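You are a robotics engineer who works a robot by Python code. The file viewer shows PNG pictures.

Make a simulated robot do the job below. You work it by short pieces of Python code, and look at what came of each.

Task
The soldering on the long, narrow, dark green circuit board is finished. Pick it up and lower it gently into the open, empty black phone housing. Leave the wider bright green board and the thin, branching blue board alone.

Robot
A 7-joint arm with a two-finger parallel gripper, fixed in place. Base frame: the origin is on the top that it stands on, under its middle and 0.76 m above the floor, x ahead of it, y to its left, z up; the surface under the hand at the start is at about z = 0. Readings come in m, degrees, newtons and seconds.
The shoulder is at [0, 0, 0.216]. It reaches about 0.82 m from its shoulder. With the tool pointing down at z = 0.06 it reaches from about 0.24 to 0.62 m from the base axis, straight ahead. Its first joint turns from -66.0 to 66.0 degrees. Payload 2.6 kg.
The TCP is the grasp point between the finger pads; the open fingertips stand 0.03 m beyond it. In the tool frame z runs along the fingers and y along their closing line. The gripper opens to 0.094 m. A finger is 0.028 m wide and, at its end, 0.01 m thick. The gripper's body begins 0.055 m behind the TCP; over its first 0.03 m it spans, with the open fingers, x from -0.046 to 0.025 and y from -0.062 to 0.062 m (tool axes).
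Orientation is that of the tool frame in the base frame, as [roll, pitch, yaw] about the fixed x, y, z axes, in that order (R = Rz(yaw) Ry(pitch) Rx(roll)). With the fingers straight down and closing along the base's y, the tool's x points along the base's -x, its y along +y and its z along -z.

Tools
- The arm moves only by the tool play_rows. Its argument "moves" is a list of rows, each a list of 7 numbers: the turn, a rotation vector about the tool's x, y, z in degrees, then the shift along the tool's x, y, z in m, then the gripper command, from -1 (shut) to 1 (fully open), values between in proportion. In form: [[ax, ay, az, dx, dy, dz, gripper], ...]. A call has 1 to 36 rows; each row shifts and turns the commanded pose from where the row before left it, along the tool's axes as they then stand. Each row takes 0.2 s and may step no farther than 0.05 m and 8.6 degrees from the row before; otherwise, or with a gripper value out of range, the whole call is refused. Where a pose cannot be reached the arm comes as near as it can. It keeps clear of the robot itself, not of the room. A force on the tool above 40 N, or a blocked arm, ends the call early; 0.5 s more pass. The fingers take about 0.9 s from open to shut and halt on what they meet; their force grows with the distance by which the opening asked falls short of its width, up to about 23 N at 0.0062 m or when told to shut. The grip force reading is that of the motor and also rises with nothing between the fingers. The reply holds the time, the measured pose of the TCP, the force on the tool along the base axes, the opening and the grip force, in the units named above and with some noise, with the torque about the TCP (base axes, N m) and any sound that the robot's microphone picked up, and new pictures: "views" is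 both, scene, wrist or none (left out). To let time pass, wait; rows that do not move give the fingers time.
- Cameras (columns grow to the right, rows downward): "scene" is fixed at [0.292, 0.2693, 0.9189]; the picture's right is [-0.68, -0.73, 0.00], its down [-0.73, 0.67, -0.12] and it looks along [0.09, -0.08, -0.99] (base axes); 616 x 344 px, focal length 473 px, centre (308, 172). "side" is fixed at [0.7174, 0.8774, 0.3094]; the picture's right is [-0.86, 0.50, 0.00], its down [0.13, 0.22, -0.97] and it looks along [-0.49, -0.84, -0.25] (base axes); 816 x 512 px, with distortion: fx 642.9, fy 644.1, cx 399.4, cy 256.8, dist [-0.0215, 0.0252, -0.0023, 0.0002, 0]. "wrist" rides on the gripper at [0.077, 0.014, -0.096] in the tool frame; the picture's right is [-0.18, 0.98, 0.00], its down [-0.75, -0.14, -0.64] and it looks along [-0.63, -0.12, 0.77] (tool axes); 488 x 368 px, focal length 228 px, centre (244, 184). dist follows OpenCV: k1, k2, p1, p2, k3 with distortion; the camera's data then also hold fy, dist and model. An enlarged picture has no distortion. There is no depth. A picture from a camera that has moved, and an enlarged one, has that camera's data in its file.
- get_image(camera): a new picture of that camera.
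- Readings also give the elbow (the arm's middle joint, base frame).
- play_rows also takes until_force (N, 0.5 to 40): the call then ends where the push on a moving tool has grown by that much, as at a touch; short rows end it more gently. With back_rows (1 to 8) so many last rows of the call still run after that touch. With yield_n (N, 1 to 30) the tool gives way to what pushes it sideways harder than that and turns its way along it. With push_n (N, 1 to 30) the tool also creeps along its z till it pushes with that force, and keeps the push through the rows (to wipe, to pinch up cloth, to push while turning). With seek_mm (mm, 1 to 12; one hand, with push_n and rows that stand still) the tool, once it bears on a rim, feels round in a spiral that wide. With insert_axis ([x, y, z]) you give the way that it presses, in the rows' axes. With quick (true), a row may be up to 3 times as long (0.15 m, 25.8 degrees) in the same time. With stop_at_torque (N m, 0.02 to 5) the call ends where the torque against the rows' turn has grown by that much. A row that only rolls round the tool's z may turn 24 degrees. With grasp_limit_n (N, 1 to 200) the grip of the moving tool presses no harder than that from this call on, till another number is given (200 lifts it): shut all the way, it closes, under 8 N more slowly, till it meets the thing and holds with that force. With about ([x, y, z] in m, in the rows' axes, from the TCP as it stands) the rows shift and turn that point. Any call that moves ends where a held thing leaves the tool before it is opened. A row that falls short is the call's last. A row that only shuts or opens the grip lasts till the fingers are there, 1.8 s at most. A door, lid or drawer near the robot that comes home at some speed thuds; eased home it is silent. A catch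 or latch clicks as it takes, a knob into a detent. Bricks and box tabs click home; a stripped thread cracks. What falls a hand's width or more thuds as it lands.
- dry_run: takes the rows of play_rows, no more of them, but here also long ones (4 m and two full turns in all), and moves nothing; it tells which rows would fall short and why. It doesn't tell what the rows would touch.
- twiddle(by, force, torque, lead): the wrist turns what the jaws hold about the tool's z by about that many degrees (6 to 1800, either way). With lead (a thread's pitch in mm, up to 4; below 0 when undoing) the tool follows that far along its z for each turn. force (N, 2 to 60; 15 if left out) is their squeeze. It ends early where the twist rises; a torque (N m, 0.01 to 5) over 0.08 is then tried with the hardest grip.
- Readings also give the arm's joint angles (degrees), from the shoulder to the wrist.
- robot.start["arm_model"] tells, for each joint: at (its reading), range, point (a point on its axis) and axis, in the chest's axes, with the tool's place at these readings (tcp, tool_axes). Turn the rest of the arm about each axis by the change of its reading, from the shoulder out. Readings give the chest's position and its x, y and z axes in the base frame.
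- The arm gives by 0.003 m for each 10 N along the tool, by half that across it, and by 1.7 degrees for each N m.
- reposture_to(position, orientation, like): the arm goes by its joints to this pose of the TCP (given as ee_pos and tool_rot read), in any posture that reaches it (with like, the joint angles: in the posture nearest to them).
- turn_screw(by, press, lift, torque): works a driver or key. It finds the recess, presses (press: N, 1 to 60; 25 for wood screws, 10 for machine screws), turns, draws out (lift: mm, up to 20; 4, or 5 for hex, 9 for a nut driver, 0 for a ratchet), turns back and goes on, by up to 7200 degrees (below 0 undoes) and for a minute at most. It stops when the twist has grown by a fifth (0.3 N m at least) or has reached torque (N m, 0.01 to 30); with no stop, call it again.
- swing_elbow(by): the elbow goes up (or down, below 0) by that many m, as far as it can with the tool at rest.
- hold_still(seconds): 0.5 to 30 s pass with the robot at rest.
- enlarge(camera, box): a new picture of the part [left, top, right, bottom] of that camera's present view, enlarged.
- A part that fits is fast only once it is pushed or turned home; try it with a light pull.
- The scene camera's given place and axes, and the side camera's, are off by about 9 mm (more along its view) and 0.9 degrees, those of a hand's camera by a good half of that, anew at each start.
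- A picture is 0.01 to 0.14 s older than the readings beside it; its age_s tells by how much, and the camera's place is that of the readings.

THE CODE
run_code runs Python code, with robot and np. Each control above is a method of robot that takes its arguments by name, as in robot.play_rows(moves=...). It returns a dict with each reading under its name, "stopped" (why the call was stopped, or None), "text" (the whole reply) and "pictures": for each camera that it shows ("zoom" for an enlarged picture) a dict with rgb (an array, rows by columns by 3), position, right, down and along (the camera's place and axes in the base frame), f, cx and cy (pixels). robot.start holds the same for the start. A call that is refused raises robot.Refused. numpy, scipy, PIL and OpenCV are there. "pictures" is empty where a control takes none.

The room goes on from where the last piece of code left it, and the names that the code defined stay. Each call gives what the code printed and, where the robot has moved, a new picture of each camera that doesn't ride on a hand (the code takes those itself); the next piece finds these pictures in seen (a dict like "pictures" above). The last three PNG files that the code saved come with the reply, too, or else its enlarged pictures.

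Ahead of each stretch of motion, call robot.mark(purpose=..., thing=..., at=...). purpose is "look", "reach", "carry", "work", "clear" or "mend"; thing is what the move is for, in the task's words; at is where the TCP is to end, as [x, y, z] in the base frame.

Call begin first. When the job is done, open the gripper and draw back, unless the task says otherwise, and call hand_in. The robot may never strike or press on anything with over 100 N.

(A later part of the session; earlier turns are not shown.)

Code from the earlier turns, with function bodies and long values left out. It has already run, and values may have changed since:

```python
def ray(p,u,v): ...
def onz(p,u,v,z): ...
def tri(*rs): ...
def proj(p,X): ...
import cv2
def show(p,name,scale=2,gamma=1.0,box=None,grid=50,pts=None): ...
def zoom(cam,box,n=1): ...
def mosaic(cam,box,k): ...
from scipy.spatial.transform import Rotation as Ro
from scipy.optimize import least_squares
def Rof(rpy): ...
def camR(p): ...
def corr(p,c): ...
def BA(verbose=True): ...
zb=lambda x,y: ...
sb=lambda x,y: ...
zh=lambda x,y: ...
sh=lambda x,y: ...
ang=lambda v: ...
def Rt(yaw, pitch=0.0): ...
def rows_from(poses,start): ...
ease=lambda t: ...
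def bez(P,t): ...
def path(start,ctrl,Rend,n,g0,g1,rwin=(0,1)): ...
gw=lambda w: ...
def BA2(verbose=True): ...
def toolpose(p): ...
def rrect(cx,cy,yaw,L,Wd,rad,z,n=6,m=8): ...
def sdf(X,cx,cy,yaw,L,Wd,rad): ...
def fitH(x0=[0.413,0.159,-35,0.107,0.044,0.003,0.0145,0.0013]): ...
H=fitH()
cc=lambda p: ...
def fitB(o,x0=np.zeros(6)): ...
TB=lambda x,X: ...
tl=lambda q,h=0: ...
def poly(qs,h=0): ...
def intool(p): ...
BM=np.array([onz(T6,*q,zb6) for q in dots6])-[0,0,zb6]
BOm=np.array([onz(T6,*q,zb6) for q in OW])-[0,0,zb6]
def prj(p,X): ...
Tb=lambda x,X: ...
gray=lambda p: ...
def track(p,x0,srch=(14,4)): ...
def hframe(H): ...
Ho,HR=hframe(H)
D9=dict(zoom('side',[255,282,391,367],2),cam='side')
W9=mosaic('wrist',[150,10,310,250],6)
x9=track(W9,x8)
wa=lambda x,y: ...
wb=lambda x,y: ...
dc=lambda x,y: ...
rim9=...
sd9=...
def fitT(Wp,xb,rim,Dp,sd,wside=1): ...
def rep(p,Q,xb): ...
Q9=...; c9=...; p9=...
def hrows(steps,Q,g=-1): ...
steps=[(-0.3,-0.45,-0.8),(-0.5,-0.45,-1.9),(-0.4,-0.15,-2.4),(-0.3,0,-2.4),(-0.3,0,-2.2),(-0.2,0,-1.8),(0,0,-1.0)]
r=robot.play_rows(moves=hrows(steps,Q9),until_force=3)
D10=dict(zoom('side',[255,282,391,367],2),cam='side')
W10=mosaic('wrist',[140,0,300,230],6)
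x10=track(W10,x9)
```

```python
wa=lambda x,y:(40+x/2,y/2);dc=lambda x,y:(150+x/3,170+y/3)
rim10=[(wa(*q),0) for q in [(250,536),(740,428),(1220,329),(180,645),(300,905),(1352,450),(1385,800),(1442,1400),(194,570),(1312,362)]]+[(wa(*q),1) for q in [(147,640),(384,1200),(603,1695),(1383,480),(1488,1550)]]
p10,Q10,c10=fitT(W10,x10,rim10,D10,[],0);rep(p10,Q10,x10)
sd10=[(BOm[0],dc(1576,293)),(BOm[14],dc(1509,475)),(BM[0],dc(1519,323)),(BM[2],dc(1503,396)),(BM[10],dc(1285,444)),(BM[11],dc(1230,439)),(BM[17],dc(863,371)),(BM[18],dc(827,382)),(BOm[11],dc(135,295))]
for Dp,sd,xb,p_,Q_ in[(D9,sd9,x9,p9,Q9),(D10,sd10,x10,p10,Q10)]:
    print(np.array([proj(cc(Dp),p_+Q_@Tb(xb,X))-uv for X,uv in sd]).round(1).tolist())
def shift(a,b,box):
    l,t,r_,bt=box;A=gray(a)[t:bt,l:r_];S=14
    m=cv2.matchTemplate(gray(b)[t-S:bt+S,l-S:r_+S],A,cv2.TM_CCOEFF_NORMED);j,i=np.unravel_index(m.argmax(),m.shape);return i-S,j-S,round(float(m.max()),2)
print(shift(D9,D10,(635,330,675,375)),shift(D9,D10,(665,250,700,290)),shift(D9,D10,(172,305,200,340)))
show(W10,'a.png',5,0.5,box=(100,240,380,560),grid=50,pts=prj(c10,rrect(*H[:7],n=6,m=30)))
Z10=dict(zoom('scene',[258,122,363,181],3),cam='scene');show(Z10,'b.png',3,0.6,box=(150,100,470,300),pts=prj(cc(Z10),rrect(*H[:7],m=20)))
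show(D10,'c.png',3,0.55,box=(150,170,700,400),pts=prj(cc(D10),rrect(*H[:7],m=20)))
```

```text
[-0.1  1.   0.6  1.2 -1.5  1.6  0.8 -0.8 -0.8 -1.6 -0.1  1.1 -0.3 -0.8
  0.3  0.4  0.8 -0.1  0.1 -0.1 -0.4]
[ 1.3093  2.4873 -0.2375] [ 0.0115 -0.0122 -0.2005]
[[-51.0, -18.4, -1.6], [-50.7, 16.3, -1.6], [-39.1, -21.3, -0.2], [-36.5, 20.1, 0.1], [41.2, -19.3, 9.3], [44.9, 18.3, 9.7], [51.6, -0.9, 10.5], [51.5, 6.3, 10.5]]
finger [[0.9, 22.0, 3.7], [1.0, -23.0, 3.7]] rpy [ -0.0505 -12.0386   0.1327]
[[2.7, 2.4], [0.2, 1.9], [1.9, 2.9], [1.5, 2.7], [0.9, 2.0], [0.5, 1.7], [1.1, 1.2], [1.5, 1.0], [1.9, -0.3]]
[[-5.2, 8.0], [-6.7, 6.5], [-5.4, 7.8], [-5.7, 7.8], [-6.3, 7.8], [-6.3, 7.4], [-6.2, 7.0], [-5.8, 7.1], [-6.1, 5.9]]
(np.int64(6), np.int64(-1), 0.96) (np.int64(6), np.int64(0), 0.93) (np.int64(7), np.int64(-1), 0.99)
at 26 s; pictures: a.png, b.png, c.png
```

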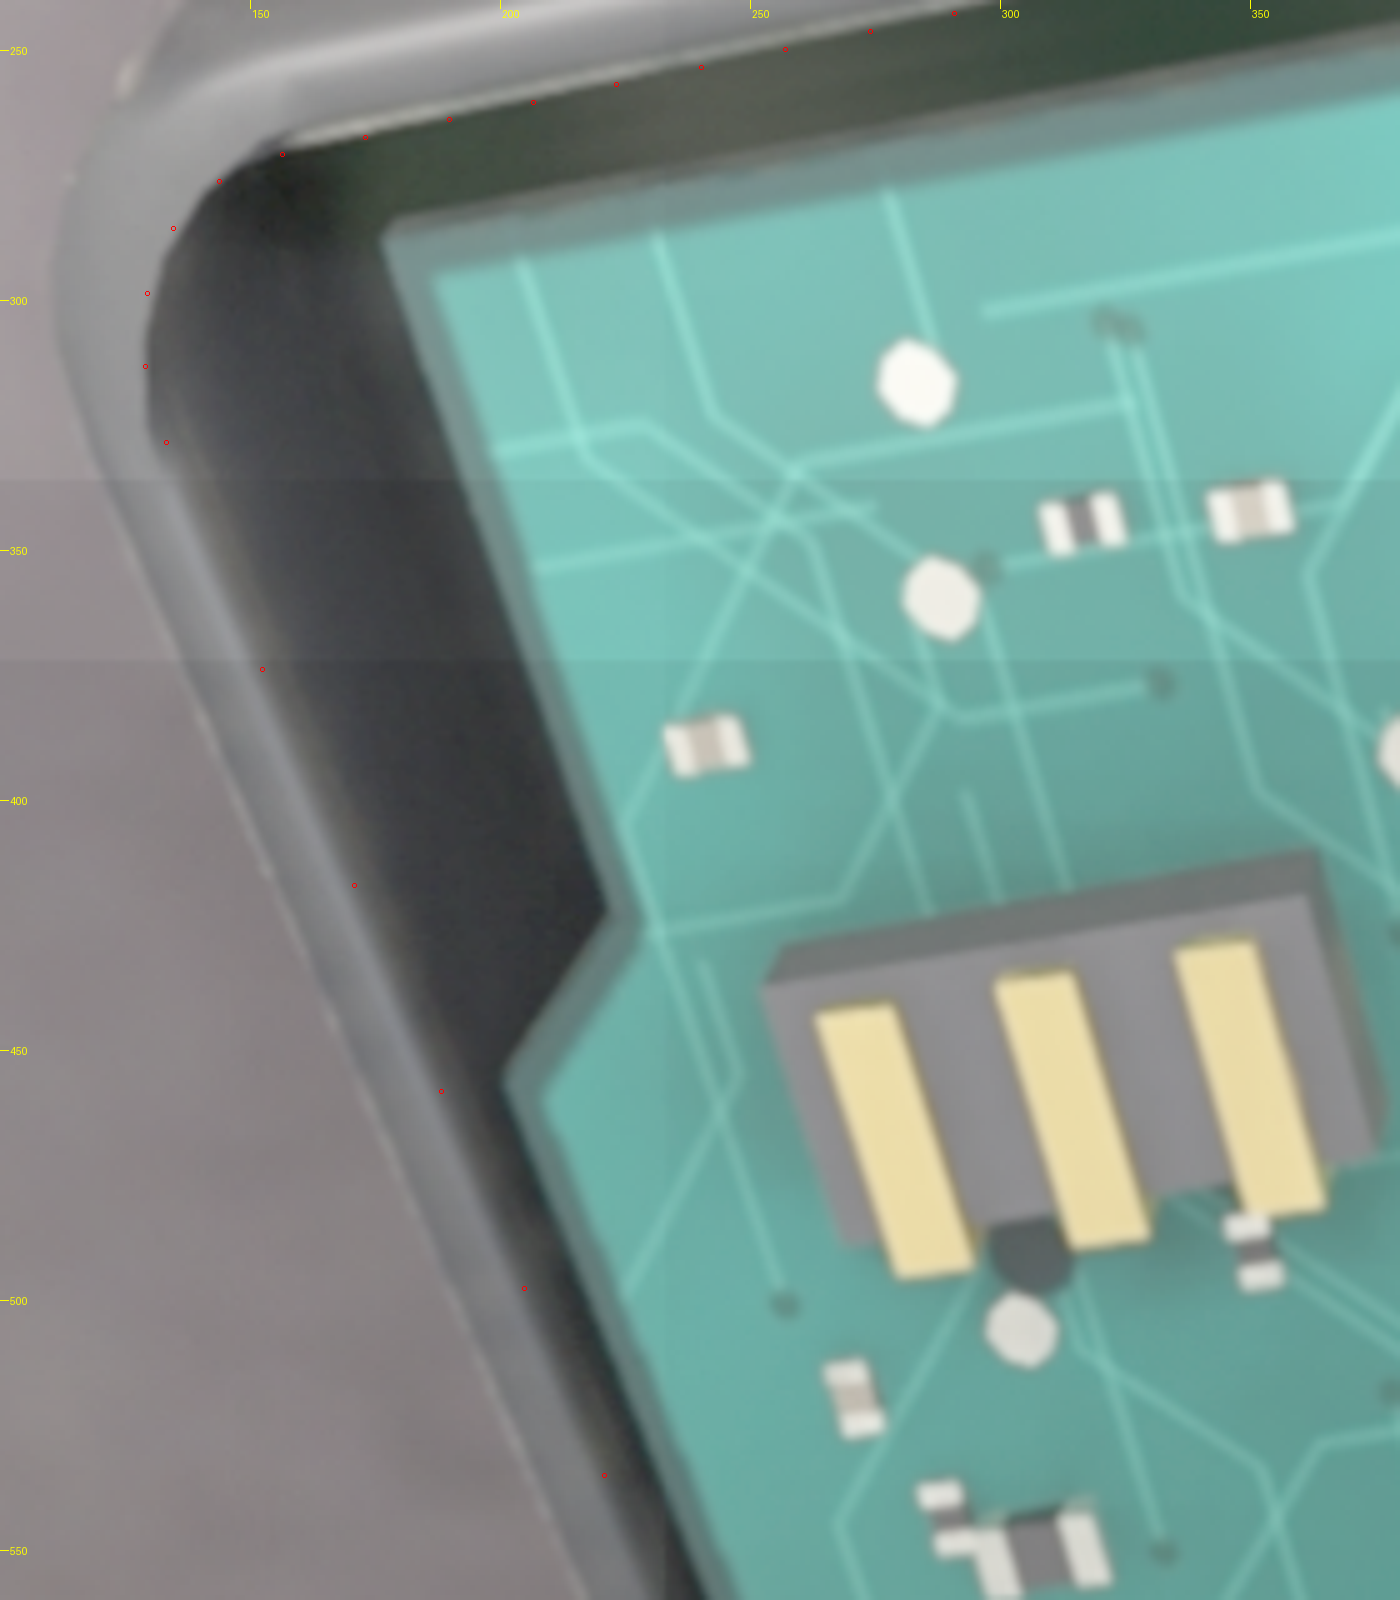

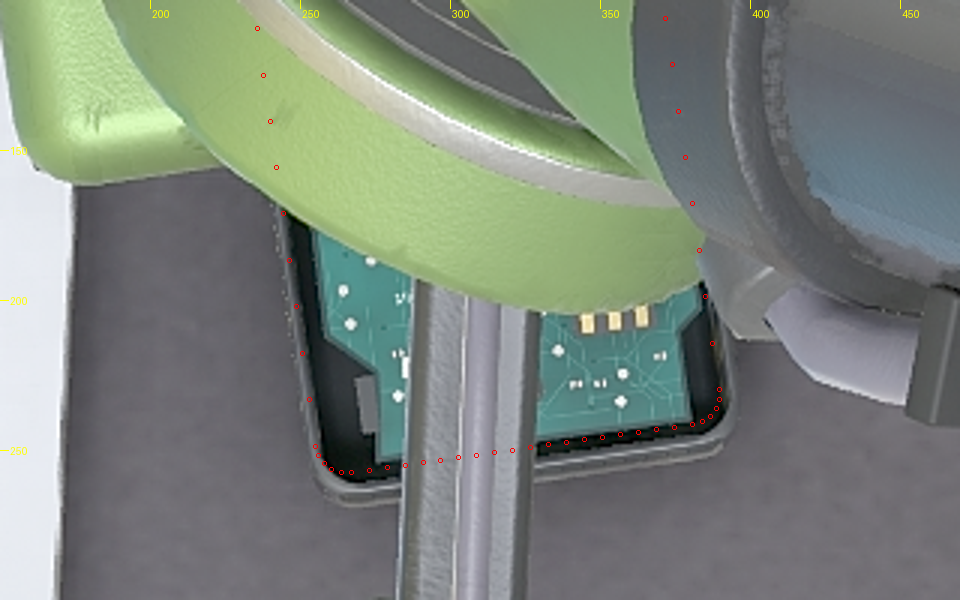

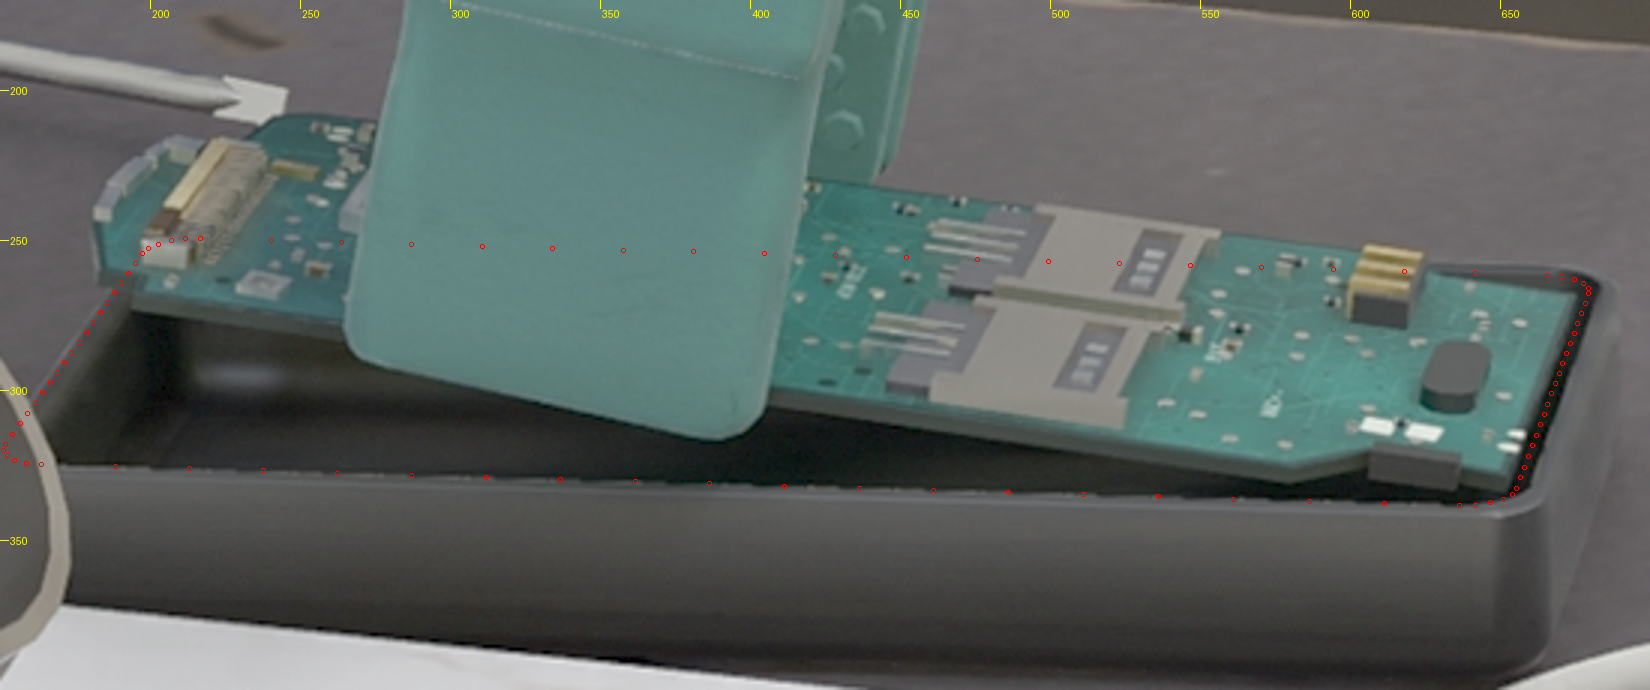

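```python
Hold=H.copy();H=H.copy();H[:2]+=(HR@[-0.0013,-0.0003,0])[:2];Ho,HR=hframe(H)
p10,Q10,c10=fitT(W10,x10,rim10,D10,sd10,2);rep(p10,Q10,x10)
def about(p,Q,c,dtilt,sh,ws,g=-1):
    o=[]
    for s in np.cumsum(ws):
        Rr=Ro.from_rotvec(HR[:,1]*np.radians(dtilt)*s).as_matrix()
        o.append((c+Rr@(p-c)+HR@np.array(sh)/1000*s,Rr@Q,g))
    return rows_from(o,(p,Q)),o[-1][0]
c=p10+Q10@Tb(x10,BOm[[2,12]]).mean(0)
rows,e=about(p10,Q10,c,-5.5,[0.3,0.6,0.7],[0.2,0.3,0.3,0.2])
robot.mark(purpose='mend',thing='long, narrow, dark green circuit board',at=[float(v) for v in e])
r=robot.play_rows(moves=rows);print(r['text'])
D11=dict(zoom('side',[255,282,391,367],2),cam='side')
W11=mosaic('wrist',[140,0,300,230],6);x11=track(W11,x10)
print(shift(D10,D11,(641,340,681,385)),shift(D10,D11,(178,325,206,350)))
show(W11,'a.png',2,0.55,box=(40,0,820,850),grid=50);show(D11,'c.png',3,0.6,box=(150,150,700,400),grid=50)
```

```text
[-1.7 -0.9 -1.6  2.9  0.3  3.3  2.4  0.6 -0.9 -1.5  1.6  3.   1.7  1.
  1.8  1.6  2.1  0.2 -0.3  1.4  1.8  1.1  1.4  0.5  1.1  0.6  0.7  0.5
  0.6  1.   0.7  0.6 -0.2 -0.   1.   0.4  1.5 -0.3 -0.5]
[-0.0133  3.0006  1.0592] [ 0.3088 -0.0527 -0.2516]
[[-51.2, -18.2, -0.3], [-50.8, 16.5, -0.1], [-39.2, -21.1, 1.1], [-36.6, 20.2, 1.6], [41.0, -19.3, 10.4], [44.7, 18.3, 11.0], [51.5, -0.9, 11.7], [51.4, 6.3, 11.8]]
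finger [[0.8, 22.1, 5.1], [0.9, -22.9, 5.0]] rpy [  0.2228 -11.9024   0.0249]
clock: 27.3
ee_pos: [0.4179, 0.1554, 0.0549]
tool_rot: [-179.9, 17.3, 145.3]
force: [0.4, -0.9, 0.7]
wrist_torque: [0.02, -0.02, 0.03]
gripper_width: 0.0388
grip_force: 17.7
joint angles: [-41.7, 33.8, -18.2, 106.7, -19.5, 38.2, 59.7]
elbow: [0.1492, 0.1227, 0.458]
joints allow a turn about the tool's z of: [140.0, -260.0]
chest position: [0.001, -0.0003, 0.2168]
chest axes: [[1.0, 0.0, 0.0], [0.0, 1.0, 0.0], [0.0, 0.0, 1.0]]
37 pts, rms 0.14 pos mm [ 1.92  1.41 30.34] rot [-0.14  5.64 -1.08]
(np.int64(0), np.int64(0), 0.99) (np.int64(1), np.int64(0), 0.99)
at 27 s; pictures: scene, side, a.png, c.png
```

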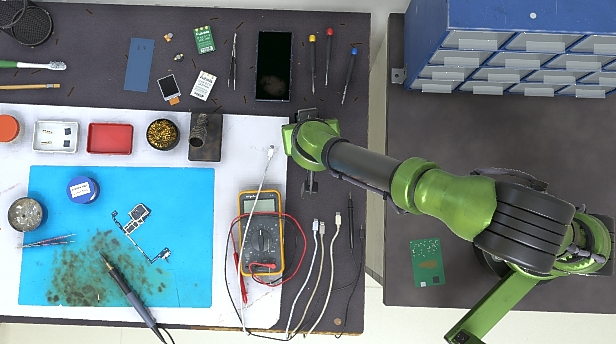

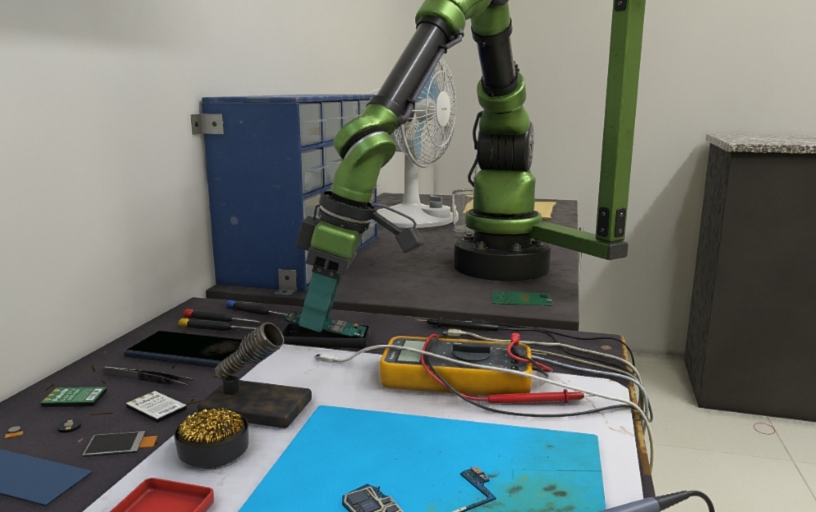

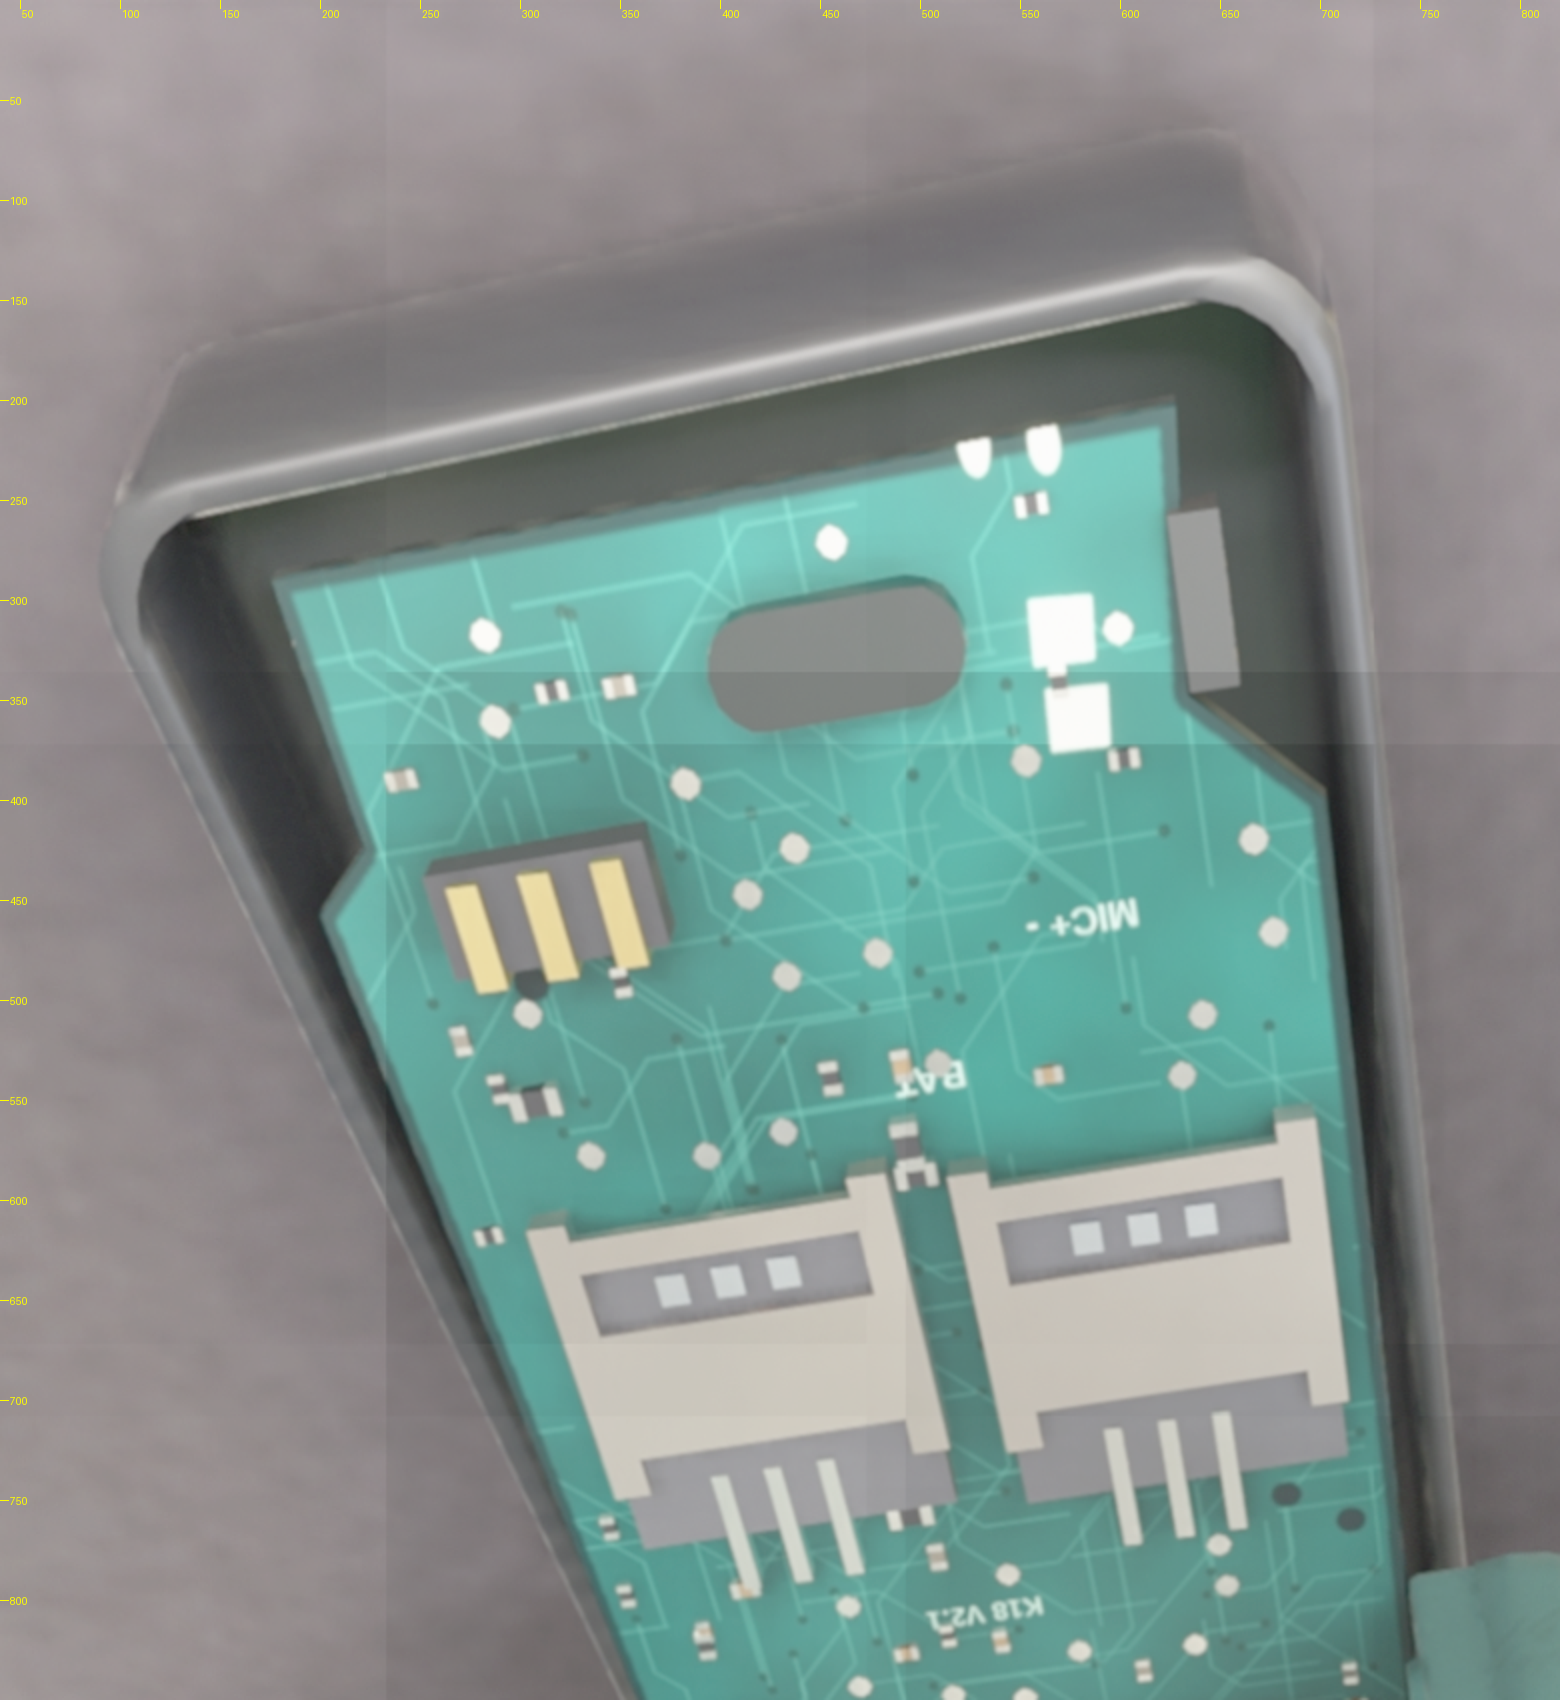

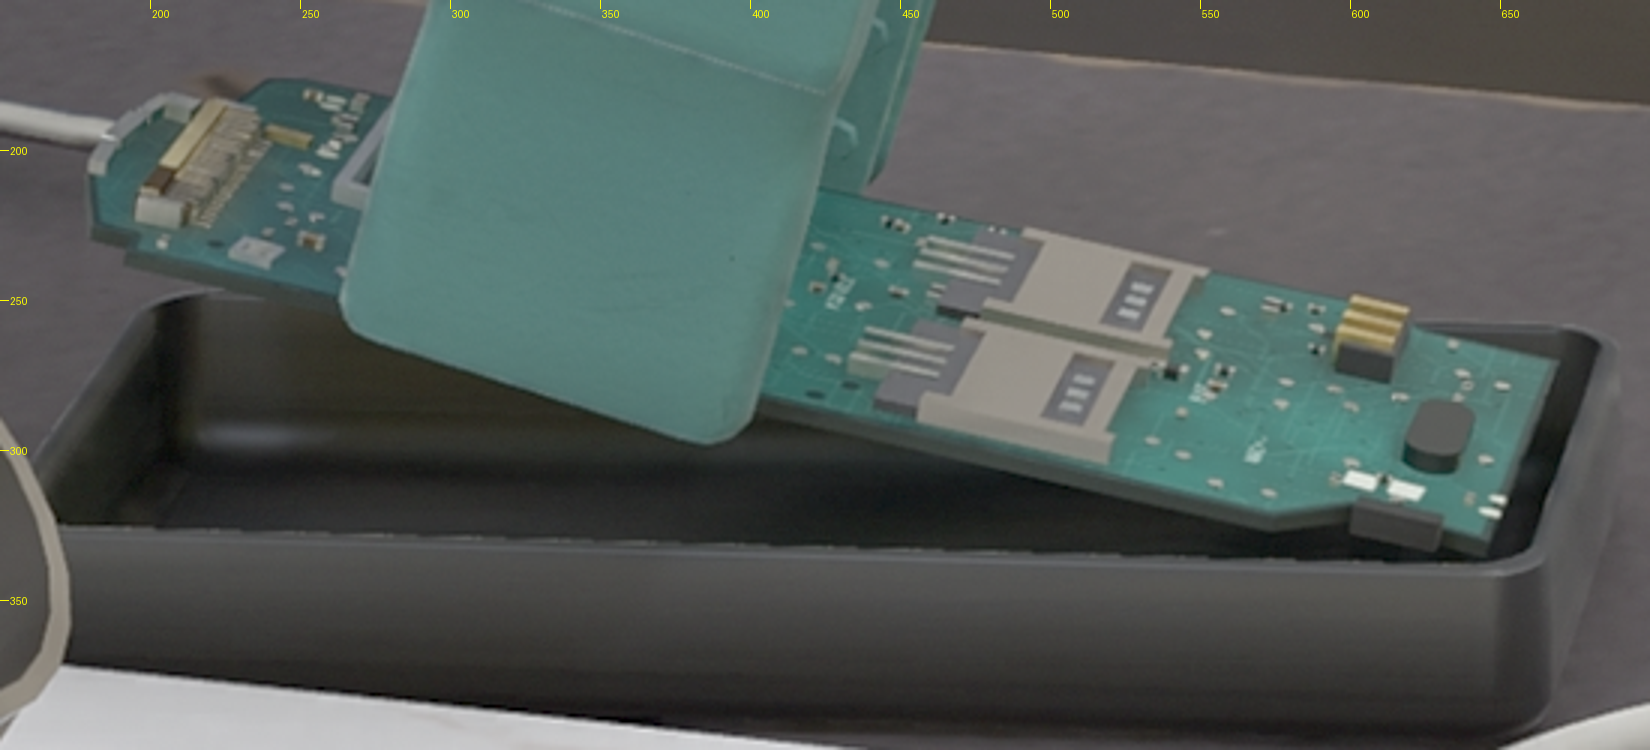

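```python
dc=lambda x,y:(150+x/3,150+y/3)
rim11=[(wa(*q),0) for q in [(205,517),(700,407),(1190,304),(140,630),(275,905),(1318,420),(1352,800),(1407,1400),(153,553),(1277,332)]]+[(wa(*q),1) for q in [(106,620),(384,1197),(620,1695),(1349,460),(1468,1560)]]
sd11=[(BOm[0],dc(1558,361)),(BOm[14],dc(1489,539)),(BM[0],dc(1502,385)),(BM[2],dc(1486,460)),(BM[10],dc(1269,492)),(BM[11],dc(1215,483)),(BM[17],dc(850,385)),(BM[18],dc(815,394)),(BOm[11],dc(128,251))]
for w in(0,2):
    p11,Q11,c11=fitT(W11,x11,rim11,D11,sd11,w);rep(p11,Q11,x11)
```

```text
[-0.   0.9  0.5  1.6  0.1  2.1  0.1 -3.8 -1.3 -0.6 -0.1 -0.9 -0.1 -0.5
  2.3  0.   0.   0.   0.   0.   0.   0.   0.   0.   0.   0.   0.   0.
  0.   0.   0.   0.   0.   0.4  0.5  0.1  0.  -0.3 -0.6]
[1.0646 1.5503 0.2856] [ 0.0083 -0.0502 -0.3035]
[[-50.0, -17.2, -1.3], [-49.6, 17.5, -1.1], [-38.2, -20.1, 1.2], [-35.6, 21.2, 1.9], [40.9, -18.3, 17.8], [44.5, 19.3, 18.7], [51.2, 0.1, 20.0], [51.1, 7.3, 20.0]]
finger [[1.3, 23.1, 8.8], [1.4, -21.9, 8.7]] rpy [  0.0856 -17.4717   0.0024]
[-1.7 -1.1 -1.7  2.9  1.3  3.2  1.1 -3.  -1.8 -1.   1.   0.2  0.8  0.6
  3.1  1.9  1.5  0.7  0.4  1.4  2.   1.   1.2  0.5  1.1  0.4  0.6  0.9
  0.4  1.1  0.3  0.8 -0.7  0.4  0.5  0.3  1.5  0.5 -0.7]
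[1.1438 1.471  0.9451] [ 0.2906  0.0952 -0.3449]
[[-50.1, -17.1, -0.4], [-49.7, 17.7, -0.1], [-38.3, -20.0, 2.0], [-35.7, 21.3, 2.8], [40.9, -18.3, 18.2], [44.6, 19.3, 19.2], [51.2, 0.1, 20.4], [51.1, 7.3, 20.5]]
finger [[1.3, 23.1, 9.5], [1.3, -21.9, 9.3]] rpy [  0.2414 -17.1913  -0.0853]
at 27 s; pictures: none, as the robot has not moved
```

```python
robot.mark(purpose='carry',thing='long, narrow, dark green circuit board',at=[float(v) for v in p11+HR@np.array([-1,-0.5,-9])/1000])
r=robot.play_rows(moves=hrows([(0.1,-0.35,-0.4),(0.1,-0.05,-1.1),(0.1,0,-1.0)],Q11),until_force=3);print(r['text'])
D12=dict(zoom('side',[255,282,391,367],2),cam='side')
W12=mosaic('wrist',[140,0,300,230],6);x12=track(W12,x11)
print(shift(D11,D12,(641,340,681,385)),shift(D11,D12,(178,325,206,350)))
show(W12,'a.png',2,0.55,box=(40,0,820,850),grid=50);show(D12,'c.png',3,0.6,box=(150,150,700,400),grid=50)
```

```text
clock: 28.3
ee_pos: [0.4168, 0.1549, 0.0524]
tool_rot: [-179.9, 17.3, 145.3]
force: [0.4, 0.2, 0.0]
wrist_torque: [-0.01, 0.0, 0.03]
gripper_width: 0.0388
grip_force: 17.1
joint angles: [-41.7, 34.1, -18.1, 106.8, -19.3, 37.7, 59.9]
elbow: [0.1546, 0.1259, 0.4579]
joints allow a turn about the tool's z of: [140.0, -260.0]
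chest position: [0.001, -0.0003, 0.2168]
chest axes: [[1.0, 0.0, 0.0], [0.0, 1.0, 0.0], [0.0, 0.0, 1.0]]
37 pts, rms 0.13 pos mm [ 1.92  1.41 30.36] rot [-0.16  5.72 -1.08]
(np.int64(0), np.int64(0), 1.0) (np.int64(0), np.int64(0), 0.99)
at 28 s; pictures: scene, side, a.png, c.png
```

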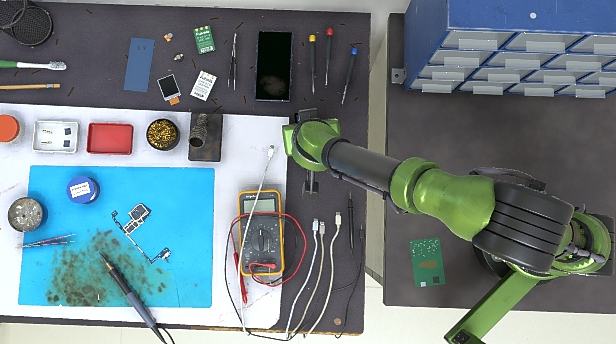

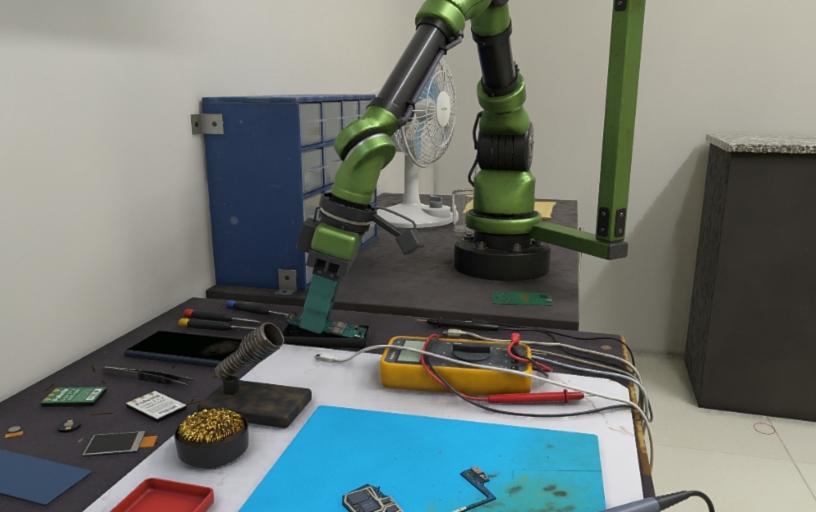

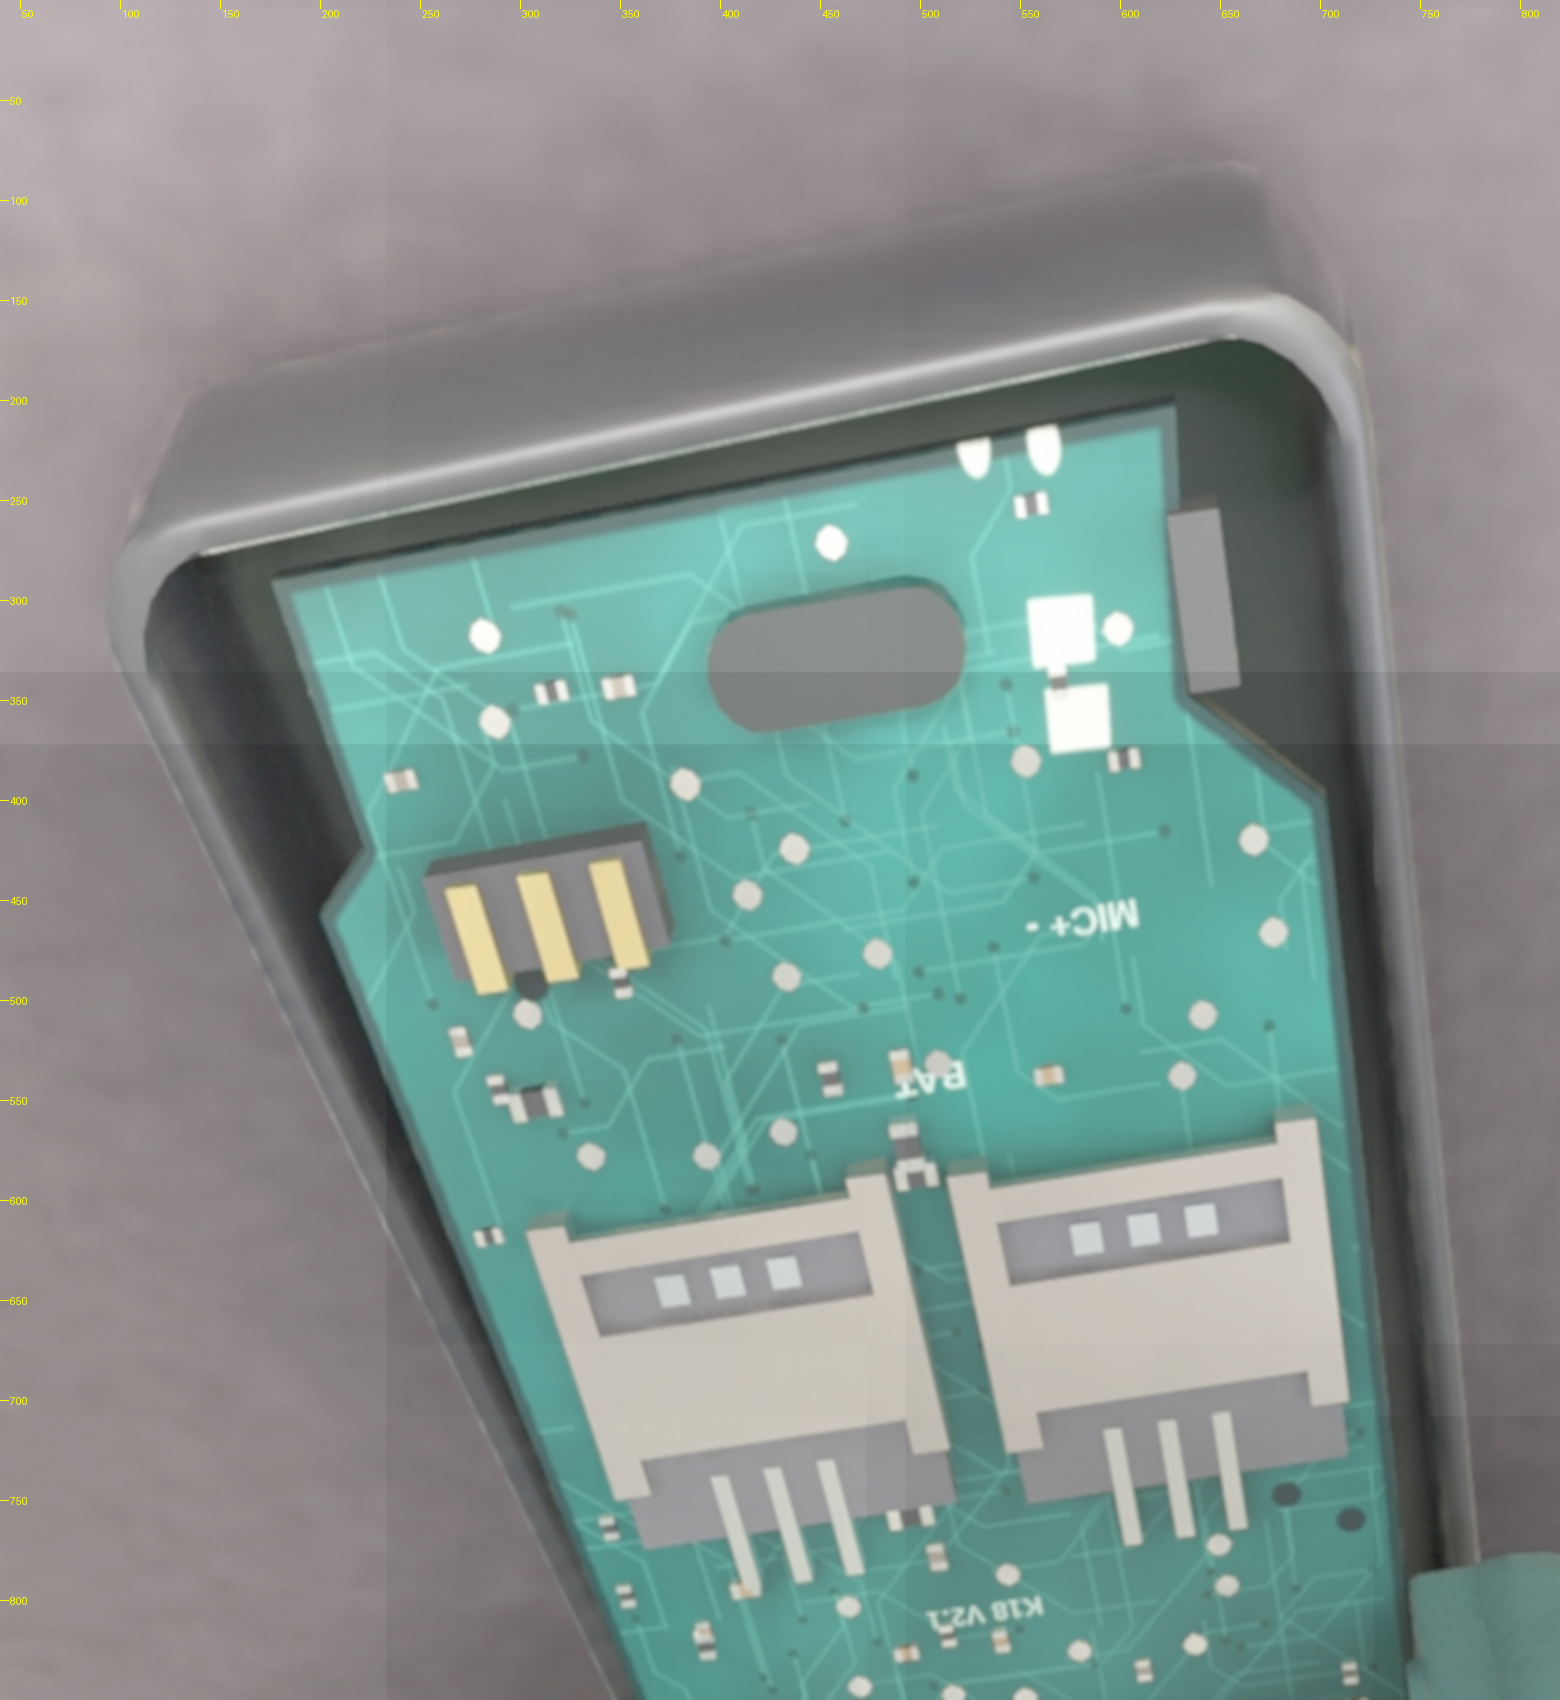

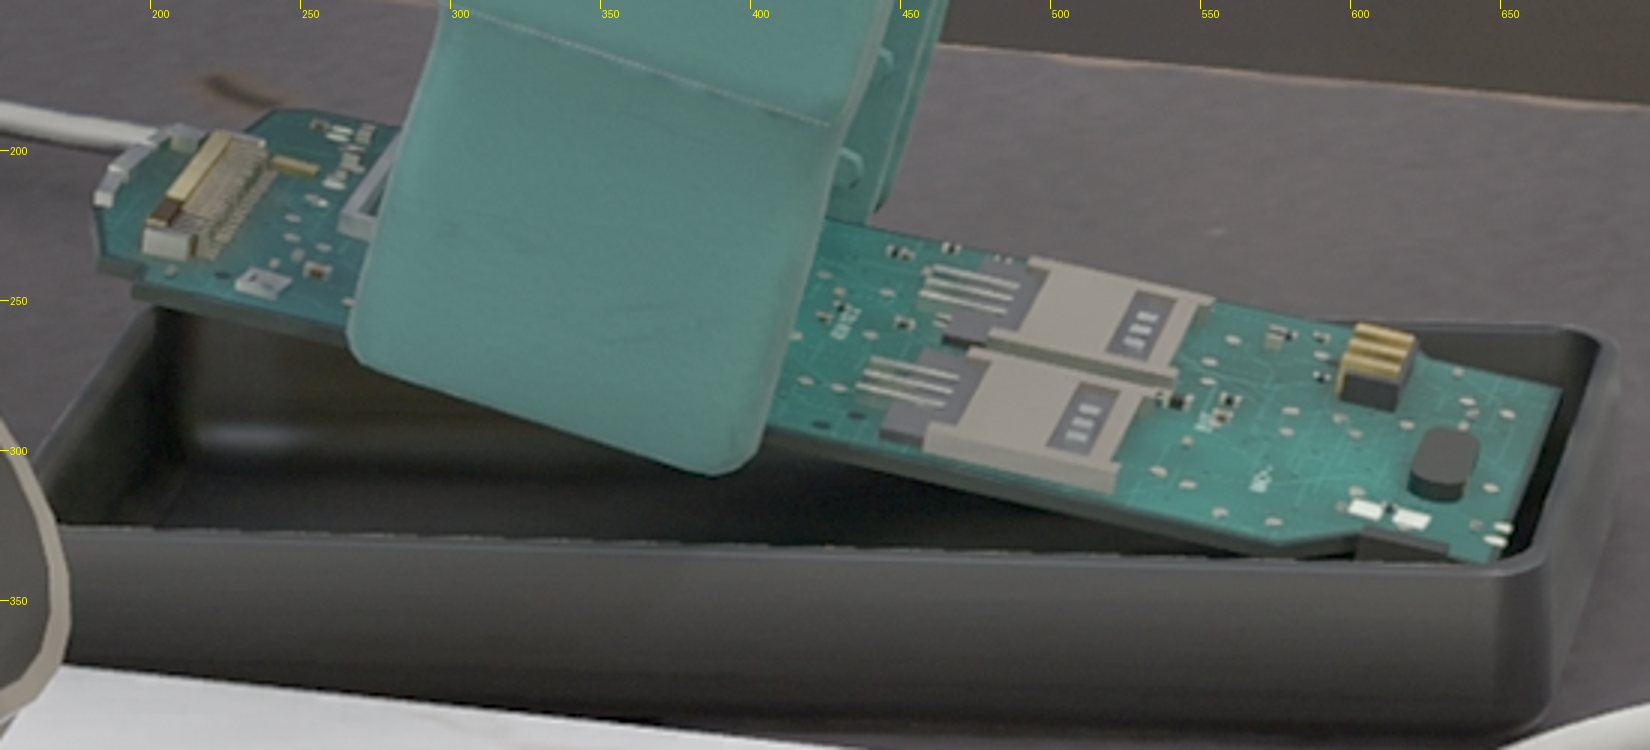

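```python
rim12=[(wa(*q),0) for q in [(215,553),(700,446),(1210,340),(146,670),(262,920),(1341,460),(1370,800),(1424,1400),(161,585),(1300,370)]]+[(wa(*q),1) for q in [(112,665),(384,1222),(612,1695),(1372,490),(1482,1550)]]
sd12=[(BOm[0],dc(1563,389)),(BM[0],dc(1507,414)),(BM[2],dc(1491,488)),(BM[10],dc(1274,521)),(BM[11],dc(1220,512)),(BM[17],dc(856,415)),(BM[18],dc(821,425)),(BOm[11],dc(135,284))]
for w in(0,2):
    p12,Q12,c12=fitT(W12,x12,rim12,D12,sd12,w);rep(p12,Q12,x12)
```

```text
[ 0.4  1.   0.3  0.9  1.7  2.1  0.3 -3.2 -1.2 -1.  -0.5 -1.1 -0.6 -0.4
  1.9  0.   0.   0.   0.  -0.   0.  -0.   0.  -0.   0.  -0.   0.  -0.
  0.  -0.   0.   0.   0.7 -0.2 -0.2 -0.3 -1. ]
[ 0.0403  1.9559 -0.6319] [-0.0342 -0.0573 -0.495 ]
[[-50.1, -17.8, -4.2], [-49.6, 17.0, -4.0], [-38.3, -20.7, -1.8], [-35.6, 20.6, -1.1], [40.9, -19.0, 14.6], [44.6, 18.5, 15.5], [51.2, -0.7, 16.8], [51.2, 6.5, 16.8]]
finger [[1.4, 22.4, 5.7], [1.3, -22.6, 5.7]] rpy [  0.0423 -17.4139  -0.1131]
[-1.3 -1.  -2.   3.   3.7  3.8  1.9 -1.8 -1.4 -1.   1.6  0.8  1.1  1.4
  3.4  2.   2.2  1.5  2.4  1.   1.9  0.5  1.6  0.4  1.2  0.8  0.7  1.
  0.4  0.7 -0.9 -0.   0.7  0.2  1.8  0.1 -1. ]
[-0.0832  1.994   0.535 ] [ 0.3677  0.0111 -0.52  ]
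[[-50.4, -17.6, -2.8], [-49.9, 17.2, -2.5], [-38.6, -20.5, -0.5], [-35.9, 20.8, 0.4], [40.6, -19.0, 15.5], [44.4, 18.6, 16.5], [51.0, -0.7, 17.7], [50.9, 6.5, 17.8]]
finger [[1.1, 22.5, 7.0], [1.0, -22.5, 6.7]] rpy [  0.3468 -17.1281  -0.2284]
at 28 s; pictures: none, as the robot has not moved
```

```python
r=robot.play_rows(moves=hrows([(0,0.05,-0.8),(0,0.05,-1.5),(-0.3,0,-1.4),(-0.7,0,-0.8),(-0.5,0,-0.2)],Q12),until_force=3);print(r['text'])
D13=dict(zoom('side',[255,282,391,367],2),cam='side')
W13=mosaic('wrist',[140,0,300,230],6);x13=track(W13,x12)
print(shift(D12,D13,(641,340,681,385)),shift(D12,D13,(178,325,206,350)))
show(W13,'a.png',2,0.55,box=(40,0,820,850),grid=50);show(D13,'c.png',3,0.6,box=(150,150,700,400),grid=50)
```

```text
clock: 29.6
ee_pos: [0.4166, 0.1561, 0.0471]
tool_rot: [-179.9, 17.3, 145.3]
force: [-0.4, -0.2, -0.2]
wrist_torque: [0.0, 0.0, -0.03]
gripper_width: 0.0388
grip_force: 17.8
joint angles: [-41.8, 34.7, -18.1, 106.9, -19.1, 37.0, 60.4]
elbow: [0.1537, 0.1263, 0.4596]
joints allow a turn about the tool's z of: [140.0, -260.0]
chest position: [0.001, -0.0003, 0.2168]
chest axes: [[1.0, 0.0, 0.0], [0.0, 1.0, 0.0], [0.0, 0.0, 1.0]]
37 pts, rms 0.13 pos mm [ 1.92  1.41 30.37] rot [-0.15  5.71 -1.09]
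(np.int64(0), np.int64(0), 0.99) (np.int64(-3), np.int64(0), 0.99)
at 30 s; pictures: scene, side, a.png, c.png
```

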